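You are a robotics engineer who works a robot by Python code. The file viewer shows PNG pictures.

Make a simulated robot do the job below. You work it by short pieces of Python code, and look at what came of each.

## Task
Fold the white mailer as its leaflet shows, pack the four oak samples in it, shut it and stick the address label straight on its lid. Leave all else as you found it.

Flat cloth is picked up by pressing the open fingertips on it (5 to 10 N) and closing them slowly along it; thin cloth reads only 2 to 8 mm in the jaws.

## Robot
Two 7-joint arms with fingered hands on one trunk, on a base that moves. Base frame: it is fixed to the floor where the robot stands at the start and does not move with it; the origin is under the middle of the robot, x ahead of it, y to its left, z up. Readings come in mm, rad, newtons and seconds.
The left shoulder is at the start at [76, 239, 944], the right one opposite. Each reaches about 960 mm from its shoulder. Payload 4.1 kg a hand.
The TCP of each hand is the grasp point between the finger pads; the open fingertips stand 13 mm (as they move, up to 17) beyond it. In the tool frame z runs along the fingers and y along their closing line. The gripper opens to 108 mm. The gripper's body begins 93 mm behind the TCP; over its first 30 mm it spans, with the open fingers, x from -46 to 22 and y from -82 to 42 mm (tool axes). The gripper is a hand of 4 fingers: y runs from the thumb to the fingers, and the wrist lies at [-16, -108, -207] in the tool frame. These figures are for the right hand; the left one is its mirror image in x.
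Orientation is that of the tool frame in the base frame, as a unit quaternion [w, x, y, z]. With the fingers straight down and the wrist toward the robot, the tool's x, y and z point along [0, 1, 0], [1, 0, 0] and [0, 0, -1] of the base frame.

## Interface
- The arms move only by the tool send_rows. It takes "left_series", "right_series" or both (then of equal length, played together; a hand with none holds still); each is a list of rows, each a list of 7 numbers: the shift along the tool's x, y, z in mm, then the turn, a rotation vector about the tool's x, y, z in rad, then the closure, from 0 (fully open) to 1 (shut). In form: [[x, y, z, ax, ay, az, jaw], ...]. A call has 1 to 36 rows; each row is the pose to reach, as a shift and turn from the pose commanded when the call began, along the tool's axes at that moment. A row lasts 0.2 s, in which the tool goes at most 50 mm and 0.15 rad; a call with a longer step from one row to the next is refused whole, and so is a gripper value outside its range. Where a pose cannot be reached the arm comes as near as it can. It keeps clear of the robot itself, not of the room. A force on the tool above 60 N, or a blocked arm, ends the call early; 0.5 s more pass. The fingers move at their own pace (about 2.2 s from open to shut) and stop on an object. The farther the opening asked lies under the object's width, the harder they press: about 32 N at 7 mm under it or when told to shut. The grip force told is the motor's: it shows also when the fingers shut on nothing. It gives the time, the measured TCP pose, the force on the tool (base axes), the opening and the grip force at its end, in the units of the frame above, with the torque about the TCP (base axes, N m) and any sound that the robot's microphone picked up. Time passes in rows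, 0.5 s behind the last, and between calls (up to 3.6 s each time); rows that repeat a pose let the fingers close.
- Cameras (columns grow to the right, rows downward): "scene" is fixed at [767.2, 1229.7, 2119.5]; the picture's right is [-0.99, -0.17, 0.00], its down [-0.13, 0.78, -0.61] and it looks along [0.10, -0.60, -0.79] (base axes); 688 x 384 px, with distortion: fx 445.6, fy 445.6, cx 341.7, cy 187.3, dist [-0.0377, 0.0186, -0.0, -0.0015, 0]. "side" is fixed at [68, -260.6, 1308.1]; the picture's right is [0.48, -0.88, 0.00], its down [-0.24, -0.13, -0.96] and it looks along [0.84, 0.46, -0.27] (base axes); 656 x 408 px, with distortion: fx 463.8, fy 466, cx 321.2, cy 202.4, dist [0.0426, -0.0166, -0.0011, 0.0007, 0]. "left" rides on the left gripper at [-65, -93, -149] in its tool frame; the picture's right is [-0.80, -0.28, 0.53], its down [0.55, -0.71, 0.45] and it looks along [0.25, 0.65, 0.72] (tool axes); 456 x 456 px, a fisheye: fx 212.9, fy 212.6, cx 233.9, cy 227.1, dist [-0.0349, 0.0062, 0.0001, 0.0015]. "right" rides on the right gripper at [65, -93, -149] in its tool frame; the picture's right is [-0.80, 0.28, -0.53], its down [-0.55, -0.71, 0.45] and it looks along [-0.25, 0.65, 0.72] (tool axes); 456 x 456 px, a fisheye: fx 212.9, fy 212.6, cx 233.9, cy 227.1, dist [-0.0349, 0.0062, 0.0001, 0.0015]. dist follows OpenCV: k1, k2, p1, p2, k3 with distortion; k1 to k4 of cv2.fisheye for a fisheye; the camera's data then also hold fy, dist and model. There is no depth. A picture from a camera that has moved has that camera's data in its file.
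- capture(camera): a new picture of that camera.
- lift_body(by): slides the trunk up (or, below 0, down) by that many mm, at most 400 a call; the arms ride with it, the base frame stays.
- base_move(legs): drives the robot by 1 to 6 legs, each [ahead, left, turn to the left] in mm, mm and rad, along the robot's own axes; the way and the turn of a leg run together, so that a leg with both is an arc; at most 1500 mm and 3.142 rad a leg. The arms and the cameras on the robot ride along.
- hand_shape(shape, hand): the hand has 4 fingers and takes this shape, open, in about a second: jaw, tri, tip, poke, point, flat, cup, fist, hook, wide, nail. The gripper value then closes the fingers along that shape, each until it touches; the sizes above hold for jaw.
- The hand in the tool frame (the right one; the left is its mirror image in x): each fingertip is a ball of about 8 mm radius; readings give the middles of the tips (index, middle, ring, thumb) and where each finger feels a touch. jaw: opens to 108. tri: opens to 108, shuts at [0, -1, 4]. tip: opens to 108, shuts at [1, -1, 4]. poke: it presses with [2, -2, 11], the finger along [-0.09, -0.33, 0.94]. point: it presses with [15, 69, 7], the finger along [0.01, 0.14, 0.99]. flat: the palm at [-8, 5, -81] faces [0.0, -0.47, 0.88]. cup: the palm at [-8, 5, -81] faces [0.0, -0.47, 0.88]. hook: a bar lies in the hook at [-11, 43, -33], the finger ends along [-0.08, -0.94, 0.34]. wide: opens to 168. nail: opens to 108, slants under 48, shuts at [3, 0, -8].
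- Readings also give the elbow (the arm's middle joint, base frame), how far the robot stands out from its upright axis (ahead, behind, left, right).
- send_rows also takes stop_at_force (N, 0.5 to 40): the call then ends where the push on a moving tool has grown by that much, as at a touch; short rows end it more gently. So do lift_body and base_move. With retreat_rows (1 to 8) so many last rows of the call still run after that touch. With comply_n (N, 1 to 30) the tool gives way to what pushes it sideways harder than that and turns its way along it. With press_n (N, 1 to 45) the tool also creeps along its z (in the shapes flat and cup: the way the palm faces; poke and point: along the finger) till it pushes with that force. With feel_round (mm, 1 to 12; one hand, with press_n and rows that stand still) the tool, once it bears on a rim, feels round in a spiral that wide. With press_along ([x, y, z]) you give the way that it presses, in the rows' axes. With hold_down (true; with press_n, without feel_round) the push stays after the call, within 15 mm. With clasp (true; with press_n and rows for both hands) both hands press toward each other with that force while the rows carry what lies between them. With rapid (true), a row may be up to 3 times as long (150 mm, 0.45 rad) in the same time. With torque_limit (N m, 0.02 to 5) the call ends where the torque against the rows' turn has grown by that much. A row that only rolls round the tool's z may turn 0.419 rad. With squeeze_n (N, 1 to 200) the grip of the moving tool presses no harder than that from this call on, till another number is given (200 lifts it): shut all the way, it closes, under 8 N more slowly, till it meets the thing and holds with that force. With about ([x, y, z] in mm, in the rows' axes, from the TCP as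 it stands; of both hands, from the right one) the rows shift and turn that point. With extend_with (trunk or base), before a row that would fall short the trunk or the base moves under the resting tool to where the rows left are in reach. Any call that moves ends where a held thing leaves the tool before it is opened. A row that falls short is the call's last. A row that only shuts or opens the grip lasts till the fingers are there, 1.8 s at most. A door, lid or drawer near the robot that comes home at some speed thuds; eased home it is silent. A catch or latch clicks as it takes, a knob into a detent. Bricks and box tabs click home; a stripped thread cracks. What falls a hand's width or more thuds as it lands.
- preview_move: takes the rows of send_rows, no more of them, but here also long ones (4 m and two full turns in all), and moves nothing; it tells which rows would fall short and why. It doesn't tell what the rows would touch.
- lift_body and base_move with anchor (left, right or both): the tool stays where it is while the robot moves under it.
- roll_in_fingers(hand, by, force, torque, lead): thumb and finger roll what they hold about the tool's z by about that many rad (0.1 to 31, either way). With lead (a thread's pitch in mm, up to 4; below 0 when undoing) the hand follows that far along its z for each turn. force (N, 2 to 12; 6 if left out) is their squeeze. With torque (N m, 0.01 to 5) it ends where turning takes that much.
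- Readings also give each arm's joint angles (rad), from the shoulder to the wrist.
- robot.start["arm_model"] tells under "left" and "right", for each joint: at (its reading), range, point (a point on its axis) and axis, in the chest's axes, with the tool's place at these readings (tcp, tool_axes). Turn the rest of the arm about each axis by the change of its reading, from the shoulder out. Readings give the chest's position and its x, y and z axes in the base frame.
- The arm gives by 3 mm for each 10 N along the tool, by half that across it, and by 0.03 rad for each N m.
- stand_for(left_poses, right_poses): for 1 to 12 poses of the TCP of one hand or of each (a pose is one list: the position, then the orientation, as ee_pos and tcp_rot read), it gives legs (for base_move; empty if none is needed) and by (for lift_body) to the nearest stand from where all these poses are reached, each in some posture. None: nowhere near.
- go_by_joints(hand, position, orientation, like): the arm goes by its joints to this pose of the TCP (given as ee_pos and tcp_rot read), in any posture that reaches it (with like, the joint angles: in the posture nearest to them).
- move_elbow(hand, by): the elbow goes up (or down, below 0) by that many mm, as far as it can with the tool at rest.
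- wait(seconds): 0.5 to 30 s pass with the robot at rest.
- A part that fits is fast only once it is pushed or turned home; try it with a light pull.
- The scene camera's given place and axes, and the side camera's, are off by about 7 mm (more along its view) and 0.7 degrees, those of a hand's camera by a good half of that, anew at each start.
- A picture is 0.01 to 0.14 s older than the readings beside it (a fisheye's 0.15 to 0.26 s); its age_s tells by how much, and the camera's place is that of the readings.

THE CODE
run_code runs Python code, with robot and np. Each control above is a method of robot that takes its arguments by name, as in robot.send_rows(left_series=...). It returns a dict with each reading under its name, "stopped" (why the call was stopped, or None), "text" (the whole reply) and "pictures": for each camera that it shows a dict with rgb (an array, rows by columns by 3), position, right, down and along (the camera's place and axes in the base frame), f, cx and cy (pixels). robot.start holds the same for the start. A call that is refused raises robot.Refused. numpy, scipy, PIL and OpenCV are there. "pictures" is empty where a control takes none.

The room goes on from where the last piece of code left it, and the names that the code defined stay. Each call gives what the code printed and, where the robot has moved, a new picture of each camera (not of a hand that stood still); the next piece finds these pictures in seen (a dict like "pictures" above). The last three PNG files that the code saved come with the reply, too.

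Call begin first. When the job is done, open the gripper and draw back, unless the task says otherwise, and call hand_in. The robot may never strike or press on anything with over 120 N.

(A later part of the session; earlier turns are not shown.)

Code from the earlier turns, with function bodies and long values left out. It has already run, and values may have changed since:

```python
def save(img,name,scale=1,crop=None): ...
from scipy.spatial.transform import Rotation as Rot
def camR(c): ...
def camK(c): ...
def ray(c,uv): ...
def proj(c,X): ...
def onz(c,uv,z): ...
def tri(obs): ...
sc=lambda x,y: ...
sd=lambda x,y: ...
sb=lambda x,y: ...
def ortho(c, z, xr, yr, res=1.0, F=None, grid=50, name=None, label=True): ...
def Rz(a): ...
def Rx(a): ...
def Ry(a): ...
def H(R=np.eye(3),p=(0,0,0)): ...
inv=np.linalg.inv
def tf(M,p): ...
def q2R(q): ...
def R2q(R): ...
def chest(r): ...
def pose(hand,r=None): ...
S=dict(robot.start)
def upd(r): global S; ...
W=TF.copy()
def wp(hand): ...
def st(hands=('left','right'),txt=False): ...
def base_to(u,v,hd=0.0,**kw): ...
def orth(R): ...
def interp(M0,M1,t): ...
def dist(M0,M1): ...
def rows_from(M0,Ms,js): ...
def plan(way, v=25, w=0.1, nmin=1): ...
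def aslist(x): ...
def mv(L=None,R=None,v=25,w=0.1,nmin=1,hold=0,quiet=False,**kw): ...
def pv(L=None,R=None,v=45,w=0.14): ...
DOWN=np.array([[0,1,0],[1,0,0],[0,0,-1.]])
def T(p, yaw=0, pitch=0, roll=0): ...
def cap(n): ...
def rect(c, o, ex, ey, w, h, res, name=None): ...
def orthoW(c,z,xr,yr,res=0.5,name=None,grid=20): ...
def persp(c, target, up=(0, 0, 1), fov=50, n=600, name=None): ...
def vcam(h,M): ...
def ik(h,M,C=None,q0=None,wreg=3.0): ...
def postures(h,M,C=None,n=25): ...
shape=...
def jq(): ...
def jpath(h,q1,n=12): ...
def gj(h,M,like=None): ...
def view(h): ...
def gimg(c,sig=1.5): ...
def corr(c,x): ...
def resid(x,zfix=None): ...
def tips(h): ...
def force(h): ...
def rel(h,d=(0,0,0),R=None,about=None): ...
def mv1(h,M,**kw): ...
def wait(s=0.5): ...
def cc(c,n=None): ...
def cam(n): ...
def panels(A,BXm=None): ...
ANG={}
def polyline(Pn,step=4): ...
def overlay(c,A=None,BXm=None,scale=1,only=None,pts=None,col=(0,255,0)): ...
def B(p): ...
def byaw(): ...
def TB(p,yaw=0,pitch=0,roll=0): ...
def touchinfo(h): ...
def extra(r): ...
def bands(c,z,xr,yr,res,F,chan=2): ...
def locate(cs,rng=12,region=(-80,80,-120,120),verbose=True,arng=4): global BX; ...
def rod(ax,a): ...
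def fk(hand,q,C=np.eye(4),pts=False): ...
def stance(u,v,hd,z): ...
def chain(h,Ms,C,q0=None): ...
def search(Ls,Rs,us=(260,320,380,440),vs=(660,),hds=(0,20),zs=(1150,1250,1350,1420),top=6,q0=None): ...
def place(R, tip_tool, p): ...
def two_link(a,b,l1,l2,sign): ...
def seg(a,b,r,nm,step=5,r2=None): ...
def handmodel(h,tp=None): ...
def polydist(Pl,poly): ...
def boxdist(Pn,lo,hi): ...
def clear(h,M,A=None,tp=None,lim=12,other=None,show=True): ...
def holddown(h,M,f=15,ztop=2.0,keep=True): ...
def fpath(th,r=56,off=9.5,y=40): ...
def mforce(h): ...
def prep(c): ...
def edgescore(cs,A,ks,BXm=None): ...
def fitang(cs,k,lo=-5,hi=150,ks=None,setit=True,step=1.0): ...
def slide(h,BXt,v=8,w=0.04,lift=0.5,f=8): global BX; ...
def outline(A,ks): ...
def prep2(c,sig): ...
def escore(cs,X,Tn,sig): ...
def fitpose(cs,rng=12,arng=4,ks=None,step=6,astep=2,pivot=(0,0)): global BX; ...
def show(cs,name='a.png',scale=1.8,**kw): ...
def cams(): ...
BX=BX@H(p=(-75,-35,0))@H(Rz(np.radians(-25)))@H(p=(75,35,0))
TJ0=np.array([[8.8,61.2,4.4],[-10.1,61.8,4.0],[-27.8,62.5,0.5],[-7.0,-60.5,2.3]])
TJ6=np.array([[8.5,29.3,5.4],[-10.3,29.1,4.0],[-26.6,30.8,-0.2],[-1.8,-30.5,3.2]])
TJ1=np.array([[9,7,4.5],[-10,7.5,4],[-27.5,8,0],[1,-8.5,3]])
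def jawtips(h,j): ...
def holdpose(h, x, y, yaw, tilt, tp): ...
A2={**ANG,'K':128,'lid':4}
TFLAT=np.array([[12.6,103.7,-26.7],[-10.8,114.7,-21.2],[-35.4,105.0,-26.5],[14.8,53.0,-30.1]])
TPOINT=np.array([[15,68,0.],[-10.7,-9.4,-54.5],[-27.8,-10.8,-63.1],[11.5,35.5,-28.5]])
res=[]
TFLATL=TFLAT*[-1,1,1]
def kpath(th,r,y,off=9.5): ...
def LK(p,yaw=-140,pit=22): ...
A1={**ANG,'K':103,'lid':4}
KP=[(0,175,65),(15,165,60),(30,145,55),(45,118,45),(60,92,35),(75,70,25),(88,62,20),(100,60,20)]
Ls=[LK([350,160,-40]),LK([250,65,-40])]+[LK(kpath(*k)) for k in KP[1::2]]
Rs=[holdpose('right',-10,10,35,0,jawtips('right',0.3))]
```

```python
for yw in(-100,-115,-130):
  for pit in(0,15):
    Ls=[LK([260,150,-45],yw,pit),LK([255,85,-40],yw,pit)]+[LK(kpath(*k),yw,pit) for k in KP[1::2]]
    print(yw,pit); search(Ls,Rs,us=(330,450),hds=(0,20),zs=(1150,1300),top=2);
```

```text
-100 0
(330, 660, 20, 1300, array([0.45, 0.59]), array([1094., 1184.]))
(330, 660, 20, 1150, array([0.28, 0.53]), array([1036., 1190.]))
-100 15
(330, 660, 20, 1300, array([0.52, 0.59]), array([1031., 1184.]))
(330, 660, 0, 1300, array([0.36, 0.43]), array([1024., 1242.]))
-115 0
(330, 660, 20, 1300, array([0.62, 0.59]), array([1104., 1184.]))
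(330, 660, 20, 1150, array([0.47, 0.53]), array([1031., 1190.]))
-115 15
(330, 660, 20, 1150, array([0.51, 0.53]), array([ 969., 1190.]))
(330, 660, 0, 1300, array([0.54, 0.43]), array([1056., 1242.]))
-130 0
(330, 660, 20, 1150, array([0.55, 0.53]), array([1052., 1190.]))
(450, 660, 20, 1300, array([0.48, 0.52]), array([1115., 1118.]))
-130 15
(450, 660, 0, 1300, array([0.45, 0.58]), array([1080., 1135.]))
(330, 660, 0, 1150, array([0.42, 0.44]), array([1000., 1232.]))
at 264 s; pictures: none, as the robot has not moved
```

```python
mv(R=(None,0.6),nmin=3,hold=1,quiet=True)
mv(R=rel('right',(0,0,90)),v=20,quiet=True)
mv(L=T([850,1200,1050],yaw=-60),v=30,quiet=True); shape('left','flat')
r=base_to(345,650,np.radians(20),anchor='both'); r=upd(robot.lift_body(by=-110,anchor='both')); st(); jq()
wait(1); TFLATL=np.array(S['left_fingertips']); print(TFLATL)
cs=cams(); fitpose(cs,rng=6,arng=6,pivot=(-75,-35)); fitang(cs,'F',70,110)
tp=np.array(S['right_fingertips']); Mh=holdpose('right',-17,10,45,-3,tp); clear('right',Mh,A1,tp,lim=16)
holddown('right',Mh,20); jq()
show(cams())
```

```text
base uv [346.8 645.6] 0.352 None
L p [ 848.9 1200.8 1050.8] y [ 0.5  -0.87  0.  ] z [ 0. -0. -1.] F [0.2 1.1 0.2] w 0.0 g 0.0 flat
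R p [869.8 821.7 998.3] y [ 0.16  0.99 -0.  ] z [ 0. -0. -1.] F [1.1 0.6 0. ] w 41.3 g 0.0 jaw
left [ 1.22  1.26 -1.17  1.52  2.16 -1.13 -1.02] elbow [ 464. 1264. 1311.]
right [ 1.71  0.88 -2.04  2.14  0.64 -0.41  1.17] elbow [ 884.  421. 1388.]
chest [ 352.  653. 1278.]
[[-12.9 104.2 -26.4]
 [ 12.1 115.3 -20.9]
 [ 34.6 104.6 -26.1]
 [-13.3  54.1 -30.1]]
fitpose [-1.9 -0.4  4.7] score 1.835 -> BX [868.1 901.3] 68.42
F [(88.0, 1.99), (74.0, 1.68), (101.0, 1.27)]
r {'ring-base': 7.5, 'thumb-base': 0.4, 'idx-base': 1.3, 'mid-base': 2.5, 'thumb-F': 12.8, 'ring-K': 15.0, 'palm-lid': 11.9, 'ring-lid': 14.8, 'ring-table': 9.6, 'thumb-table': 2.5, 'idx-table': 3.4, 'mid-table': 4.6}
R p [851.8 889.5 876.5] y [-0.4   0.92  0.01] z [ 0.05  0.03 -1.  ] F [ 0.2 -3.9 21.3] w 42.4 g 0.0 jaw
   left_mean force : [0.05, -0.02, -0.13]
   right_mean force : [-0.38, -1.79, 17.01]
   right_still pressing with : 20
   right_touch : [None, None, None, [1.0, -35.1, 13.1]]
left [ 1.22  1.25 -1.17  1.51  2.16 -1.13 -1.02] elbow [ 471. 1267. 1307.]
right [ 1.64  0.51 -2.24  1.72  0.66  0.06  0.76] elbow [ 884.  544. 1325.]
chest [ 350.  652. 1278.]
at 283 s; pictures: scene, right, left, side, a.png
```

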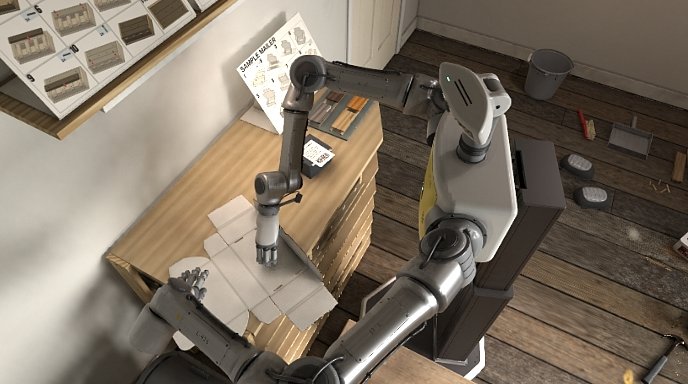

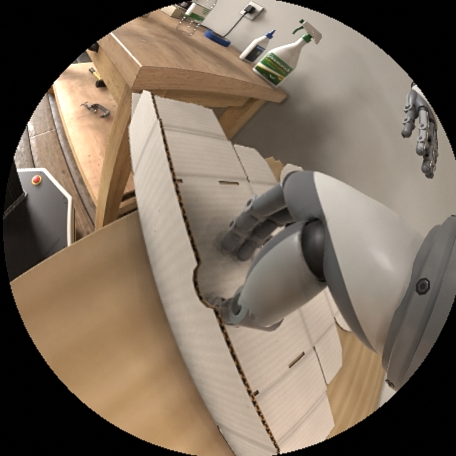

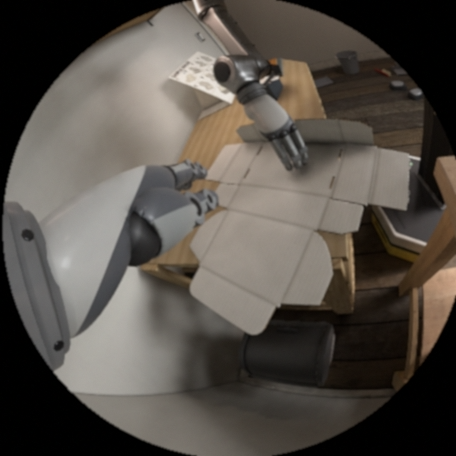

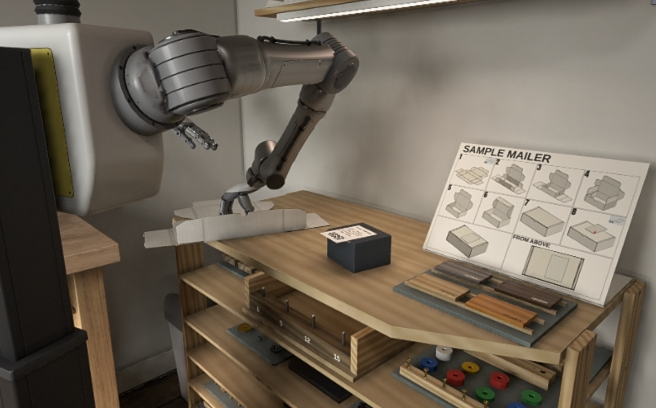

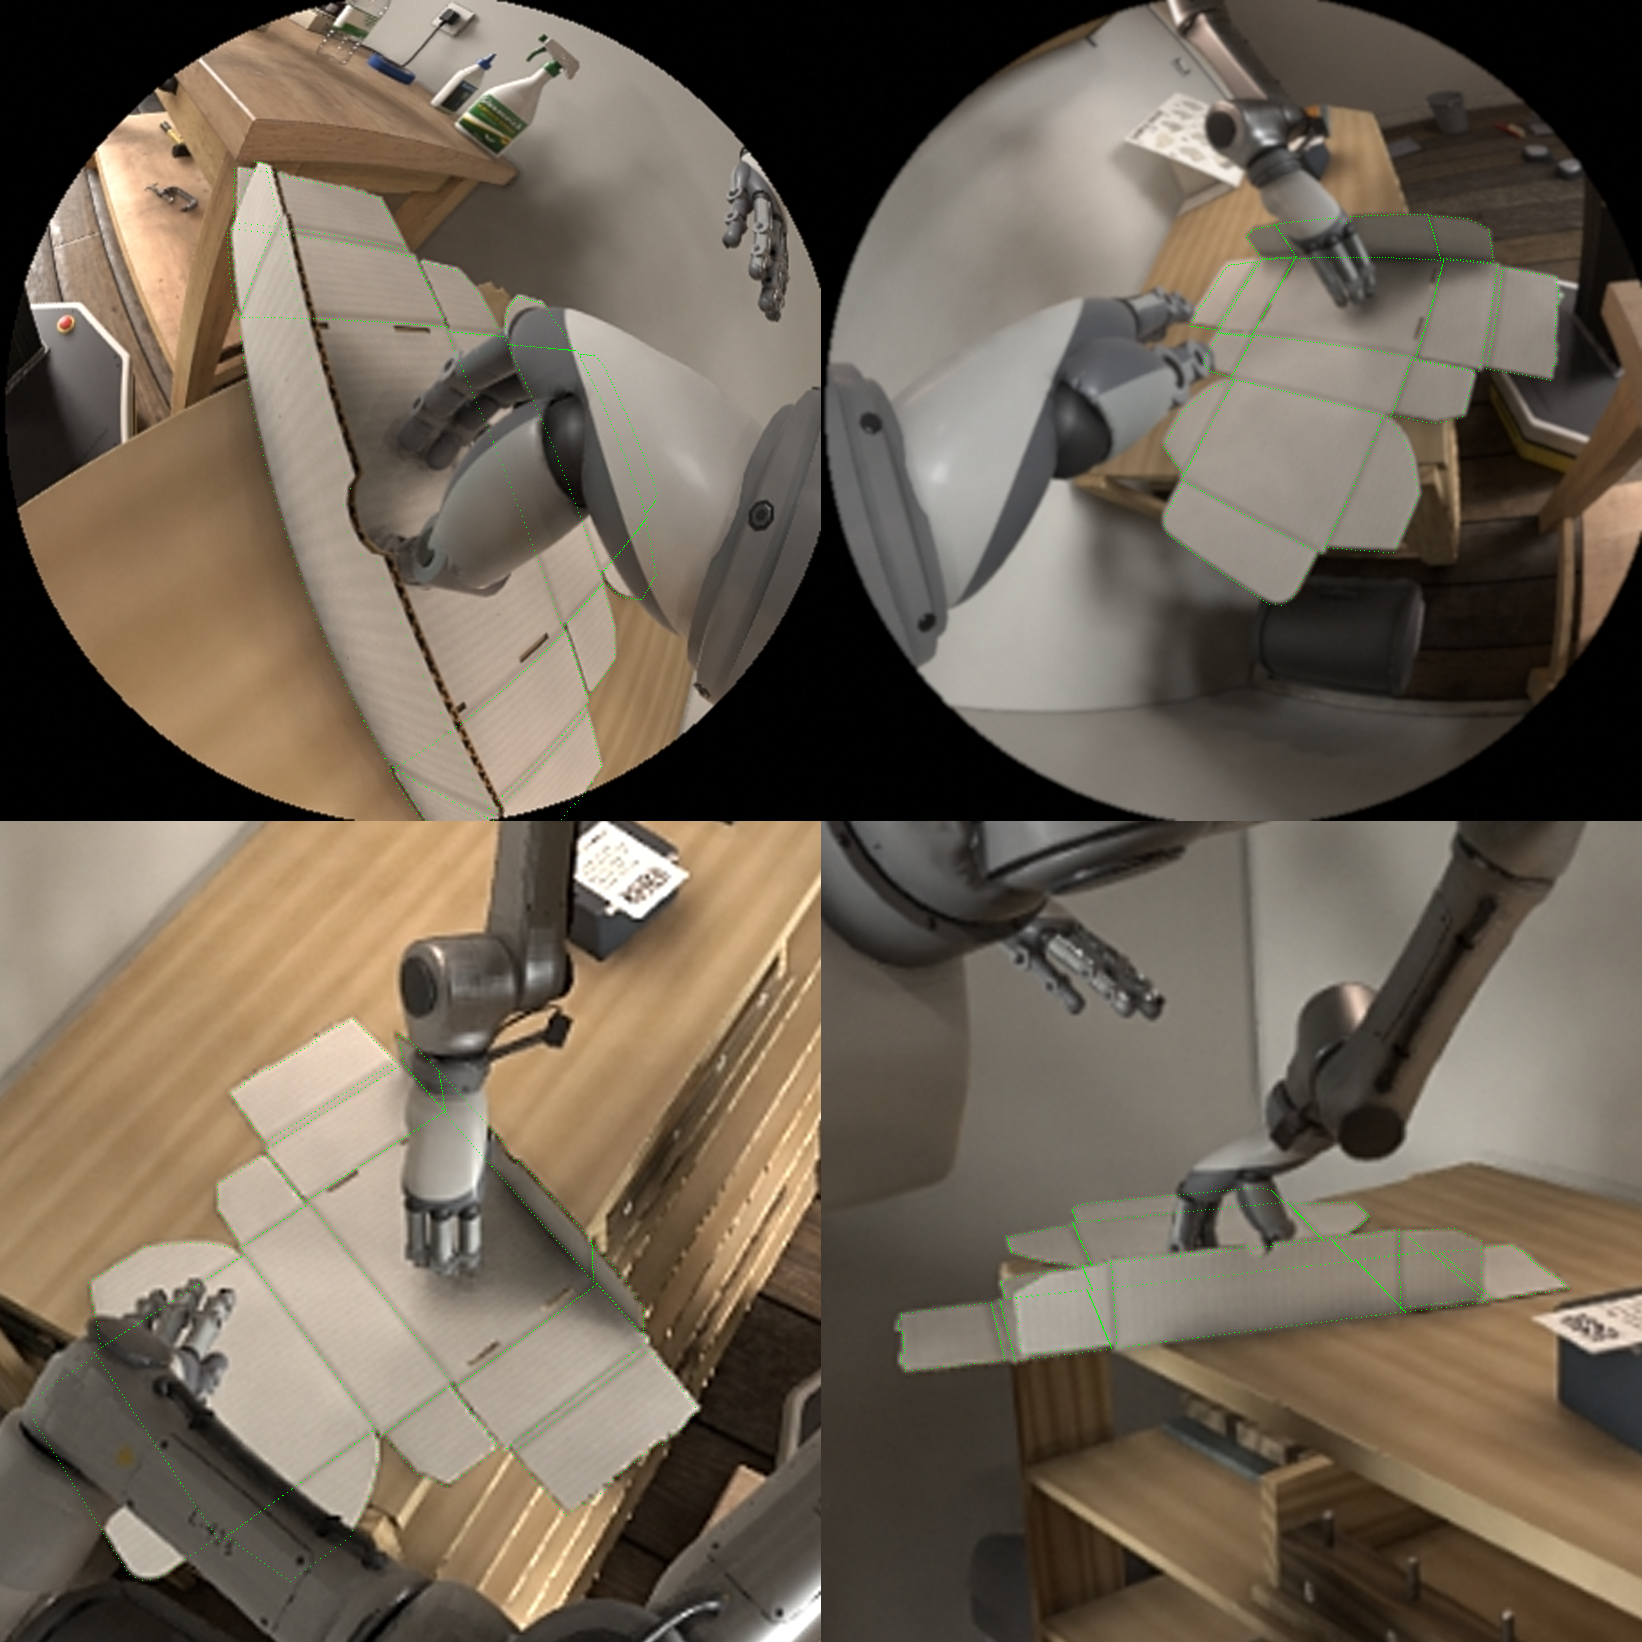

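```python
M=wp('right'); th_=tips('right')[3]
mv(R=rel('right',R=Rot.from_rotvec(-M[:3,0]*np.radians(-3.0)).as_matrix(),about=th_),nmin=4,hold=4,press_n=20,hold_down=True); print(tf(inv(BX),tips('right')))
def pushpose(R,tp,p,n,which=(0,1,2),rad=9.5):
    # R, p, n in box frame; the fingertip that leads against normal n is put at p+n*rad
    d=tp@R.T; i=min(which,key=lambda k:d[k]@n); return BX@place(R,tp[i],np.array(p)+np.array(n)*rad)
def LKp(th,r,y,yaw=-125,pit=12):
    t=np.radians(th); n=np.array([np.sin(t),0,-np.cos(t)]); R=T([0,0,0],yaw,pit)[:3,:3]
    d=TFLATL@R.T; lead=(d[1]@n)-min(d[k]@n for k in(0,1,2))
    return BX@place(R,TFLATL[1],kpath(th,r,y,9.5+lead))
KP=[(0,180,80),(15,170,75),(30,148,65),(45,120,50),(60,94,35),(75,70,25),(88,60,20),(100,58,20)]
for th,r_,y_ in KP: clear('left',LKp(th,r_,y_),{**ANG,'K':th},TFLATL,lim=10)
RL=T([0,0,0],-125,12)[:3,:3]
pre=[BX@place(RL,TFLATL[1],p) for p in([330,195,110],[330,195,-55],[256,85,-55])]
for M in pre: clear('left',M,ANG,TFLATL,lim=20); print(tf(M,TFLATL[1]))
pv(L=pre+[LKp(*k) for k in KP])
for q,e,m,ps in chain('left',pre+[LKp(*k) for k in KP[::2]],chest(S)): print(q.round(2),round(m,2),ps[3].round(0),ps[5].round(0))
```

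```text
R p [851.7 890.4 876.5] y [-0.4   0.92 -0.01] z [ 0.04  0.01 -1.  ] F [-0.3 -0.6 19.2] w 42.6 g 0.2 jaw
   left_mean force : [0.15, -0.15, -0.23]
   right_mean force : [-0.71, 0.26, 20.54]
   right_still pressing with : 20
   right_touch : [[13.3, 28.9, 13.2], None, None, None]
  off target right 1.8 0.04
[[ -2.252  37.328  10.81 ]
 [ 12.177  25.627  11.665]
 [ 23.815  13.089  16.987]
 [-35.392 -12.644  13.175]]
l {'ring-lid': -10.1, 'idx-lid': -0.9, 'mid-lid': -9.5, 'ring-tuck': -9.8, 'mid-tuck': 7.9, 'ring-wL': 1.3, 'thumb-wL': 4.8, 'idx-wL': -9.4, 'mid-wL': -9.2}
l {'ring-lid': -4.4, 'idx-lid': -2.2, 'mid-lid': -6.8, 'ring-tuck': -4.4, 'mid-tuck': 7.7, 'ring-wL': 0.4, 'thumb-wL': 9.1, 'idx-wL': -10.7, 'mid-wL': -11.2}
l {'ring-lid': 6.9, 'idx-lid': -2.5, 'mid-lid': -0.0, 'ring-tuck': 8.8, 'palm-wL': 1.6, 'ring-wL': 6.5, 'idx-wL': -10.0, 'mid-wL': -3.9}
l {'idx-lid': 0.6, 'palm-wL': 0.4, 'idx-wL': 1.6}
l {'idx-lid': 0.6}
l {'idx-K': 0.5, 'idx-lid': 0.6}
l {'idx-K': 0.5, 'idx-lid': 3.4}
l {'idx-K': 0.5, 'idx-lid': 2.9}
l {}
[ 808.095 1279.911  971.   ]
l {}
[ 808.095 1279.911  806.   ]
l {'idx-wL': 16.1, 'mid-wL': 19.3, 'idx-postF': 18.9}
[ 883.173 1170.644  806.   ]
left hand would fall short: row 9, 10, 11 (row 9: the arm is stretched; short by 38.0 mm and 0.0 rad; another posture of the arm reaches the last pose; with extend_with the robot looks for a place from which the rows are in reach)
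left fingertips at the last pose, as now bent (base frame): [[1117.0, 675.0, 925.0], [1145.0, 670.0, 922.0], [1164.0, 686.0, 924.0], [1103.0, 722.0, 918.0]]
[ 0.67  1.05 -0.35  0.91  1.95 -1.59 -1.54] 0.42 [ 430. 1257. 1161.] [ 670. 1497. 1106.]
[ 0.78  0.75 -0.16  0.31  1.57 -1.58 -1.99] 0.27 [ 520. 1202. 1117.] [ 658. 1473.  955.]
[ 1.01  0.57  0.07  0.05  1.24 -1.45 -2.07] 0.02 [ 608. 1155. 1157.] [ 767. 1392.  965.]
[ 0.53  0.66  0.01  0.83 -1.72  1.5  -2.98] 0.02 [ 463. 1177. 1041.] [ 745. 1353. 1033.]
[ 0.85  0.67 -0.24  0.26 -1.53  1.5  -2.98] 0.02 [ 558. 1179. 1120.] [ 801. 1391. 1041.]
[ 0.58  0.69 -0.22  1.   -1.55  1.41 -2.98] 0.02 [ 477. 1180. 1052.] [ 791. 1286. 1071.]
[ 0.52  0.68 -0.28  1.15 -1.56  1.33 -2.98] 0.02 [ 461. 1174. 1036.] [ 786. 1237. 1062.]
at 285 s; pictures: scene, side
```

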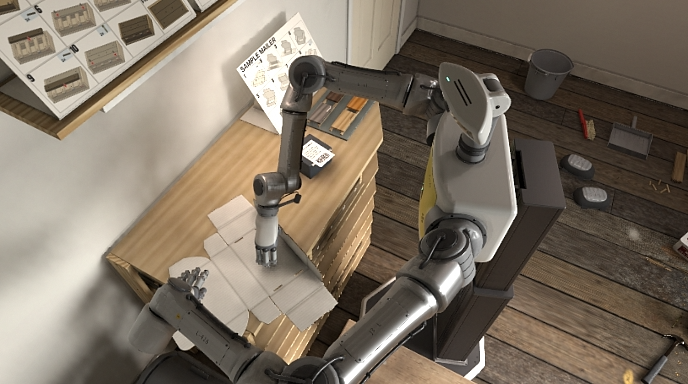

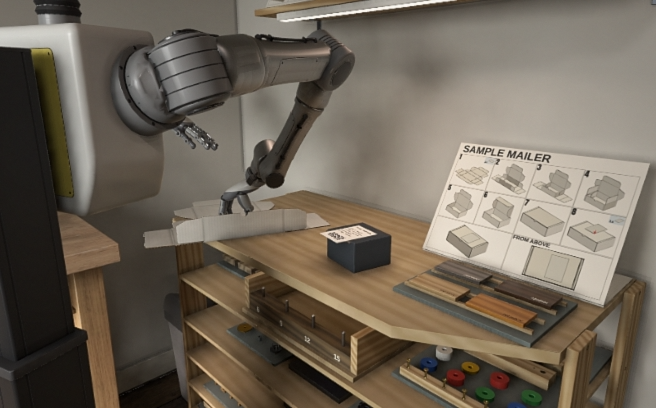

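```python
M=wp('right'); th_=tips('right')[0]
mv(R=rel('right',R=Rot.from_rotvec(-M[:3,0]*np.radians(1.0)).as_matrix(),about=th_),nmin=3,hold=4,press_n=20,hold_down=True); print(tf(inv(BX),tips('right')))
cs=cams(); print('bottle',tf(inv(W),tri([(cs[3],(37,208)),(cs[0],(264,82))])[0]))
RL=T([0,0,0],-118,10)[:3,:3]
pre=[BX@place(RL,TFLATL[1],p) for p in([305,165,110],[305,165,0],[305,165,-50],[268,95,-50])]
for M in pre: clear('left',M,ANG,TFLATL,lim=25); print(tf(M,TFLATL[1]))
KP=[(10,192,92),(20,180,85),(32,152,70),(45,122,52),(60,94,35),(75,70,25),(88,60,20),(100,58,20)]
Ls=[pre[0],pre[2],pre[3]]+[LKp(*k,yaw=-118-8*min(1,k[0]/60),pit=10) for k in KP]
for z in (1278,1200,1130):
    C=chest(S).copy(); C[2,3]=z; print(z)
    for q,e,m,ps in chain('left',Ls[:3]+Ls[3::3],C): print(q.round(2),round(m,2),ps[3].round(0),ps[5].round(0))
```

```text
R p [852.4 889.6 876.9] y [-0.4   0.92  0.01] z [ 0.04  0.02 -1.  ] F [ 2.4 -1.5 20.5] w 44.0 g 0.1 jaw
   left_mean force : [-0.16, 0.09, -0.19]
   right_mean force : [0.94, -2.36, 19.62]
   right_still pressing with : 20
   right_touch : [[14.1, 30.1, 12.5], None, None, [1.1, -33.6, 13.1]]
[[ -2.718  37.164  11.315]
 [ 11.81   24.731  12.575]
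 [ 23.356  12.125  17.932]
 [-36.675 -12.061  12.832]]
bottle [ 479.474 1491.979  869.902]
l {}
[ 826.799 1245.63   971.   ]
l {}
[ 826.799 1245.63   861.   ]
l {}
[ 826.799 1245.63   811.   ]
l {'idx-wL': 13.0, 'mid-wL': 18.8}
[ 878.287 1185.48   811.   ]
1278
[ 0.48  1.09 -0.25  1.29  1.89 -1.39 -1.24] 0.62 [ 377. 1257. 1139.] [ 666. 1440. 1115.]
[ 0.53  0.82 -0.24  0.84  1.71 -1.38 -1.6 ] 0.63 [ 440. 1209. 1072.] [ 666. 1440.  955.]
[ 0.51  0.76 -0.29  1.02  1.65 -1.28 -1.42] 0.73 [ 446. 1194. 1054.] [ 718. 1380.  955.]
[ 0.51  0.86 -0.3   1.21  1.71 -1.31 -1.27] 0.7 [ 426. 1217. 1079.] [ 724. 1380. 1024.]
[ 0.49  0.93 -0.4   1.58  1.71 -1.22 -1.01] 0.79 [ 407. 1229. 1091.] [ 745. 1294. 1077.]
[ 0.48  0.9  -0.51  1.75  1.61 -1.11 -0.86] 0.76 [ 410. 1220. 1078.] [ 754. 1216. 1065.]
1200
[ 0.52  1.19 -0.24  1.38  1.96 -1.42 -1.13] 0.58 [ 368. 1271. 1100.] [ 666. 1440. 1115.]
[ 0.47  0.96 -0.26  1.12  1.8  -1.37 -1.39] 0.64 [ 398. 1236. 1022.] [ 666. 1440.  955.]
[ 0.5   0.9  -0.32  1.26  1.73 -1.28 -1.23] 0.73 [ 416. 1224. 1007.] [ 718. 1380.  955.]
[ 0.53  0.98 -0.31  1.37  1.78 -1.32 -1.12] 0.69 [ 410. 1242. 1037.] [ 724. 1380. 1024.]
[ 0.55  1.04 -0.38  1.68  1.79 -1.25 -0.89] 0.76 [ 404. 1250. 1054.] [ 745. 1294. 1077.]
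[ 0.55  1.   -0.49  1.86  1.69 -1.14 -0.74] 0.65 [ 412. 1243. 1042.] [ 754. 1216. 1065.]
1130
[ 0.6   1.27 -0.24  1.41  2.03 -1.47 -1.05] 0.54 [ 367. 1279. 1067.] [ 666. 1440. 1115.]
[ 0.48  1.07 -0.25  1.27  1.87 -1.38 -1.26] 0.62 [ 379. 1254.  985.] [ 666. 1440.  955.]
[ 0.52  1.   -0.32  1.39  1.79 -1.29 -1.1 ] 0.71 [ 402. 1244.  970.] [ 718. 1380.  955.]
[ 0.58  1.08 -0.3   1.46  1.85 -1.35 -1.02] 0.66 [ 403. 1258. 1003.] [ 724. 1380. 1024.]
[ 0.63  1.11 -0.36  1.73  1.86 -1.29 -0.8 ] 0.72 [ 407. 1264. 1021.] [ 745. 1294. 1077.]
[ 0.63  1.08 -0.46  1.92  1.77 -1.18 -0.64] 0.6 [ 417. 1258. 1009.] [ 754. 1216. 1065.]
at 287 s; pictures: scene, side
```

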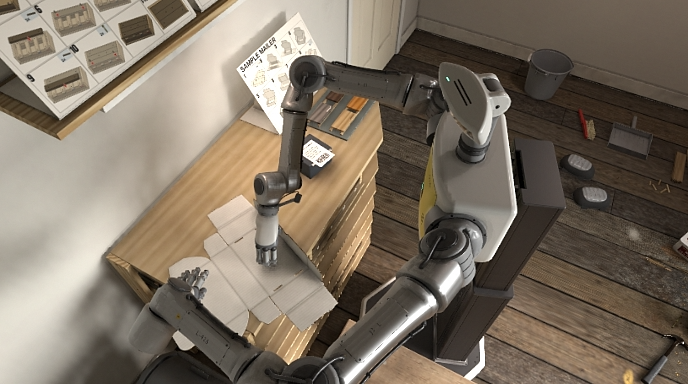

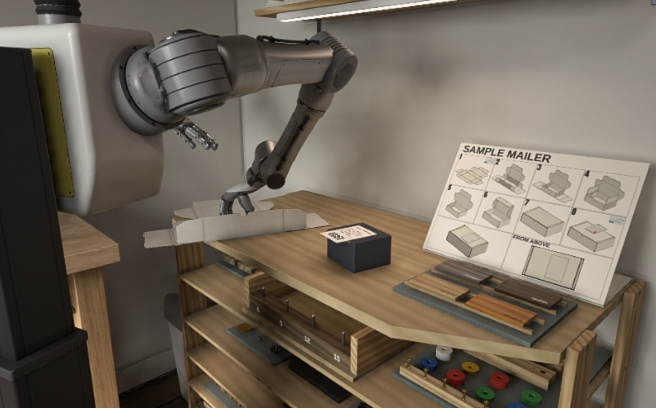

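```python
pre=[BX@place(RL,TFLATL[1],p) for p in([302,158,110],[302,158,-50],[268,95,-50])]
r=pv(L=pre+Ls[3:])
if 'fall short' not in r['text']:
    mv(L=pre[0],v=30); jq()
    mv(L=pre[1],v=12,stop_at_force=6); jq()
    if not S['stopped']: mv(L=pre[2],v=10,stop_at_force=6); jq()
    show(cams())
```

```text
every row is in reach
left fingertips at the last pose, as now bent (base frame): [[1117.0, 675.0, 925.0], [1145.0, 669.0, 921.0], [1164.0, 686.0, 925.0], [1104.0, 722.0, 920.0]]
L p [ 750.4 1318.4  928.8] y [ 0.64 -0.75  0.18] z [ 0.12 -0.13 -0.98] F [-0.  -0.3 -0.3] w 0.0 g 0.0 flat
   right_still pressing with : 20
   right_touch : [[13.6, 29.8, 12.4], None, None, [0.8, -32.3, 12.3]]
  off target left 3.1 0.005
left [ 0.81  1.33 -1.    1.26  2.41 -1.07 -1.46] elbow [ 392. 1283. 1245.]
right [ 1.64  0.5  -2.25  1.71  0.66  0.08  0.76] elbow [ 884.  547. 1326.]
chest [ 350.  652. 1280.]
L p [ 753.  1315.   770.4] y [ 0.64 -0.75  0.17] z [ 0.11 -0.13 -0.98] F [-0.1  0.2 -0.5] w 0.0 g 0.1 flat
   right_still pressing with : 20
   right_touch : [[12.7, 30.0, 13.5], None, None, [0.8, -33.1, 13.2]]
left [ 0.73  1.01 -1.    0.81  2.38 -1.12 -1.75] elbow [ 456. 1244. 1142.]
right [ 1.65  0.5  -2.25  1.72  0.66  0.08  0.76] elbow [ 884.  547. 1326.]
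chest [ 350.  651. 1279.]
L p [ 797.4 1261.6  771. ] y [ 0.64 -0.75  0.17] z [ 0.1  -0.13 -0.99] F [-0.3 -0.1 -0.4] w 0.0 g 0.1 flat
   right_still pressing with : 20
   right_touch : [[13.5, 31.3, 12.7], None, None, [0.1, -33.1, 13.1]]
left [ 0.77  0.99 -1.08  0.97  2.36 -0.97 -1.61] elbow [ 468. 1240. 1150.]
right [ 1.65  0.5  -2.25  1.72  0.66  0.07  0.76] elbow [ 885.  546. 1327.]
chest [ 350.  652. 1278.]
at 299 s; pictures: scene, left, side, a.png
```

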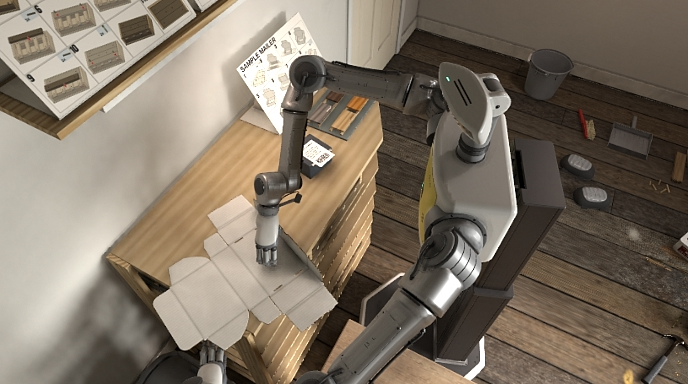

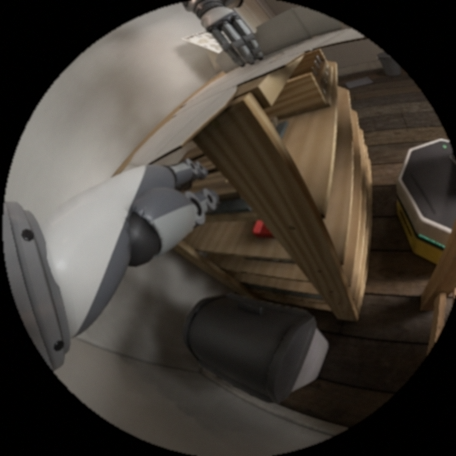

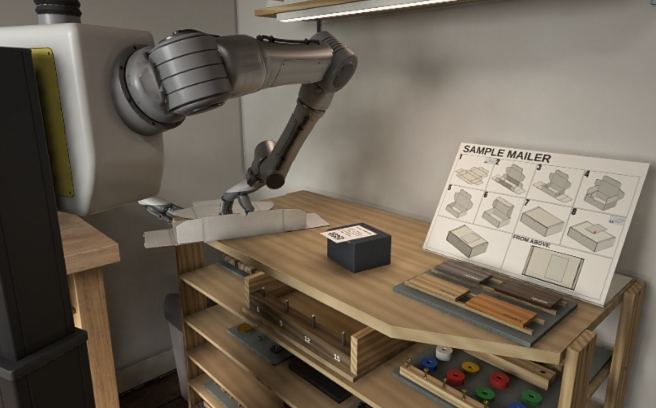

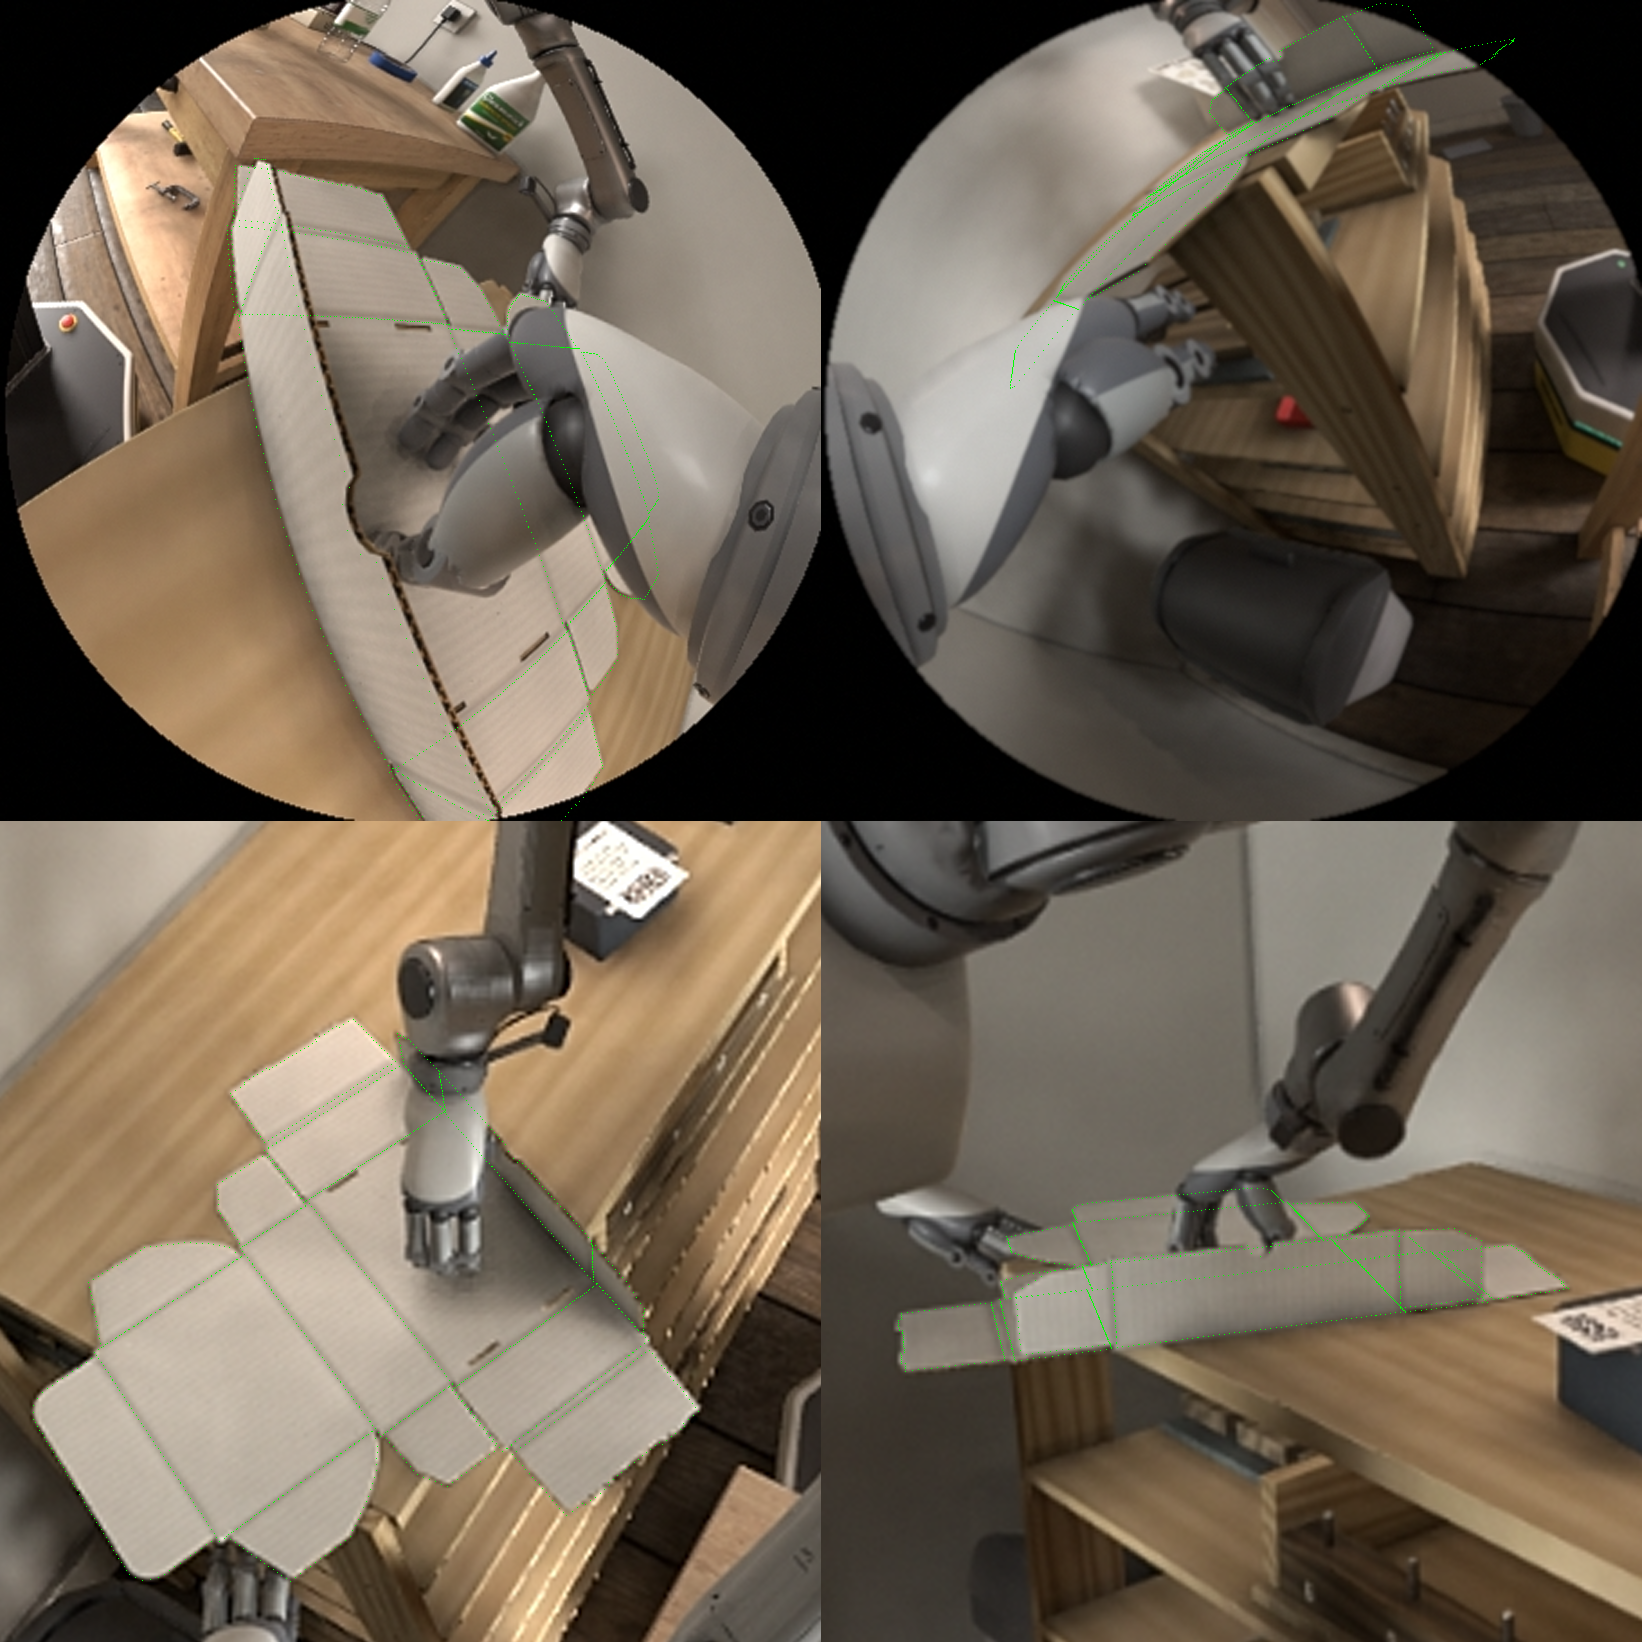

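```python
def LKq(th,r,y): return LKp(th,r,y,yaw=-118-8*min(1,th/60),pit=10)
mv(L=[BX@place(RL,TFLATL[1],[256,76,-50])]+[LKq(*k) for k in [(5,182,76),(18,172,72),(32,150,64),(45,122,52)]],v=6,stop_at_force=7)
cs=cams(); ANG['lid']=10; fitang(cs,'K',10,60,ks=['K','eKL','eKR']); fitang(cs,'lid',-5,40,ks=['lid','wR','tuck']); fitang(cs,'wL',-10,60); show(cs)
```

```text
L p [ 810.9 1167.5  892.9] y [ 0.56 -0.81  0.17] z [ 0.1  -0.14 -0.98] F [ 0.8  3.1 -0.7] w 0.0 g 0.1 flat
   left_touch : [[-17.4, 112.9, -42.9], None, None, None]
   right_still pressing with : 20
   right_touch : [[13.0, 30.1, 13.4], None, None, [1.2, -33.7, 13.4]]
K [(44.0, 1.65), (10.0, 0.67)]
lid [(13.0, 1.55), (29.0, 0.46), (38.0, 0.42), (-5.0, 0.37)]
wL [(3.0, 3.12), (28.0, 1.09), (36.0, 1.04), (43.0, 1.02)]
at 307 s; pictures: scene, left, side, a.png
```

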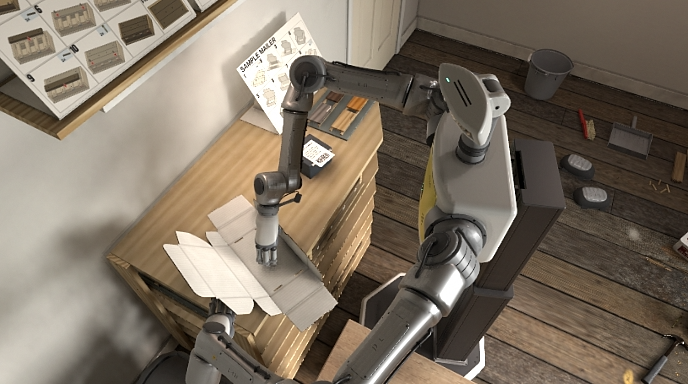

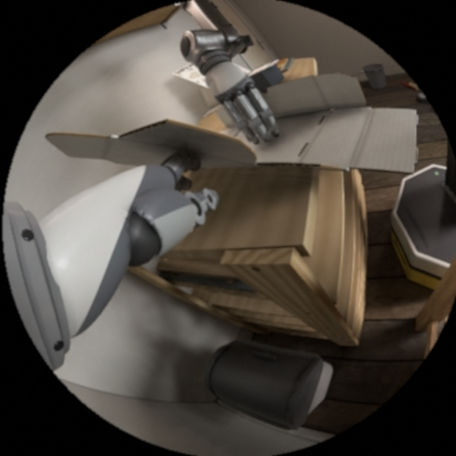

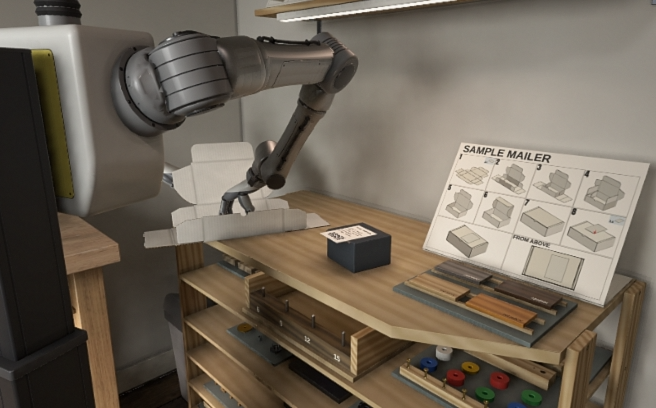

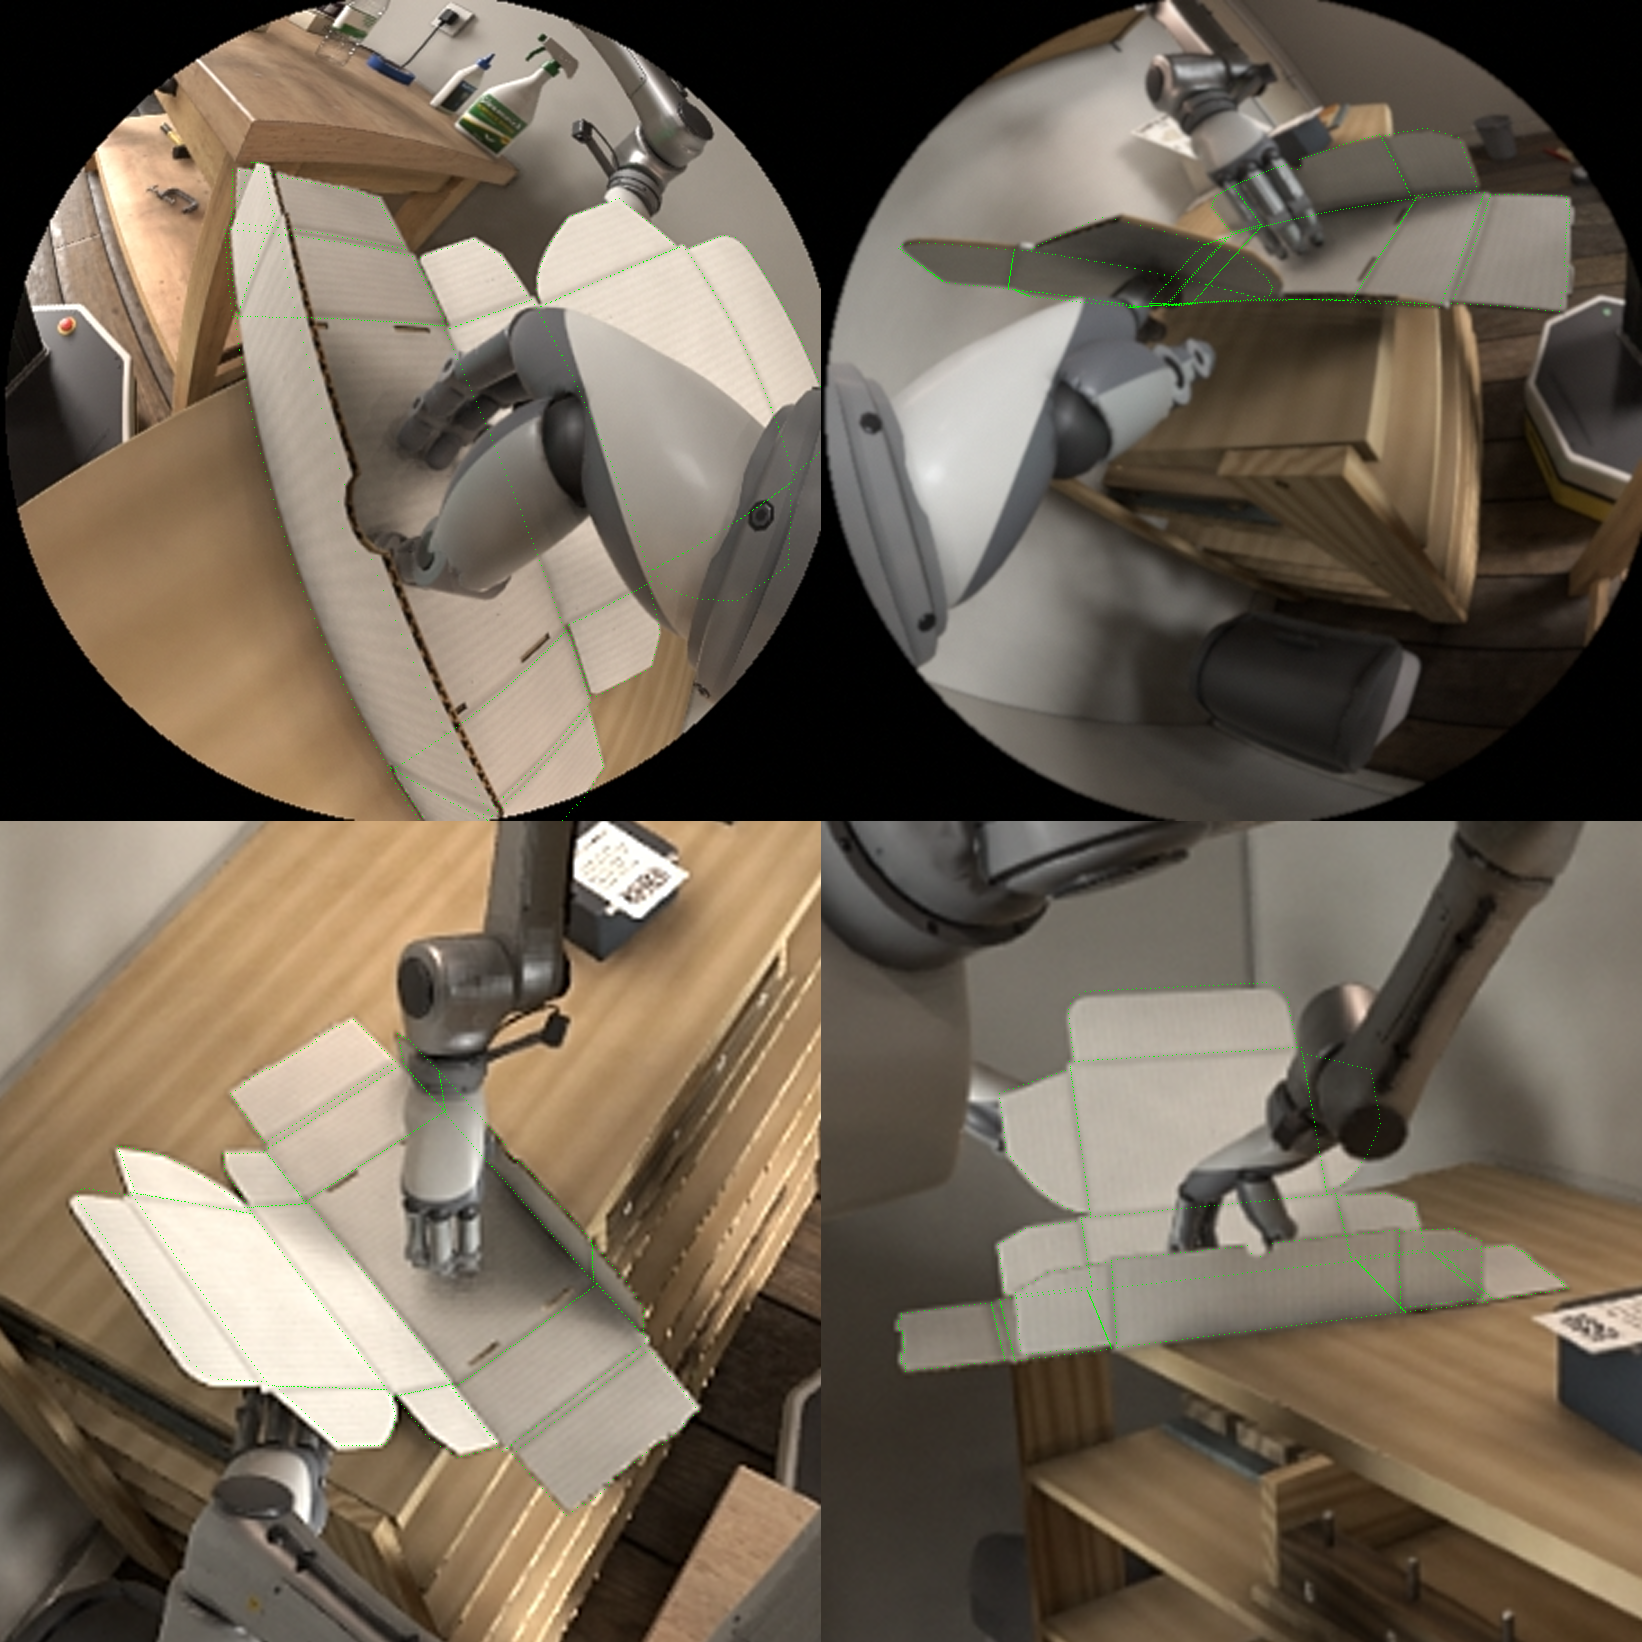

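```python
print(S['left_fingertips'])
mv(L=[LKq(*k) for k in [(55,98,40),(68,74,28),(80,60,22),(90,57,20),(98,57,20)]],v=5,stop_at_force=7); print(S['left_fingertips'])
cs=cams(); ANG['lid']=3; fitang(cs,'K',70,120,ks=['K','eKL','eKR']); fitang(cs,'lid',-10,40,ks=['lid','wR','wL','tuck']); show(cs)
```

```text
[[-12.6, 108.1, -37.3], [12.1, 115.3, -20.9], [34.6, 104.6, -26.1], [-13.3, 54.1, -30.1]]
L p [ 811.4 1076.2  882.9] y [ 0.52 -0.83  0.2 ] z [ 0.11 -0.17 -0.98] F [-1.2  2.8  6. ] w 0.0 g 0.0 flat
   left_touch : [[-17.6, 112.7, -27.7], None, None, None]
   right_still pressing with : 20
   right_touch : [[12.7, 29.6, 13.2], None, None, None]
  off target left 2.2 0.026
[[-12.8, 104.7, -28.1], [12.1, 115.3, -20.9], [34.6, 104.6, -26.1], [-13.3, 54.1, -30.1]]
K [(84.0, 1.3), (99.0, 1.18), (73.0, 0.92)]
lid [(21.0, 0.89), (-4.0, 0.72), (38.0, 0.55), (12.0, 0.36)]
at 312 s; pictures: scene, left, side, a.png
```

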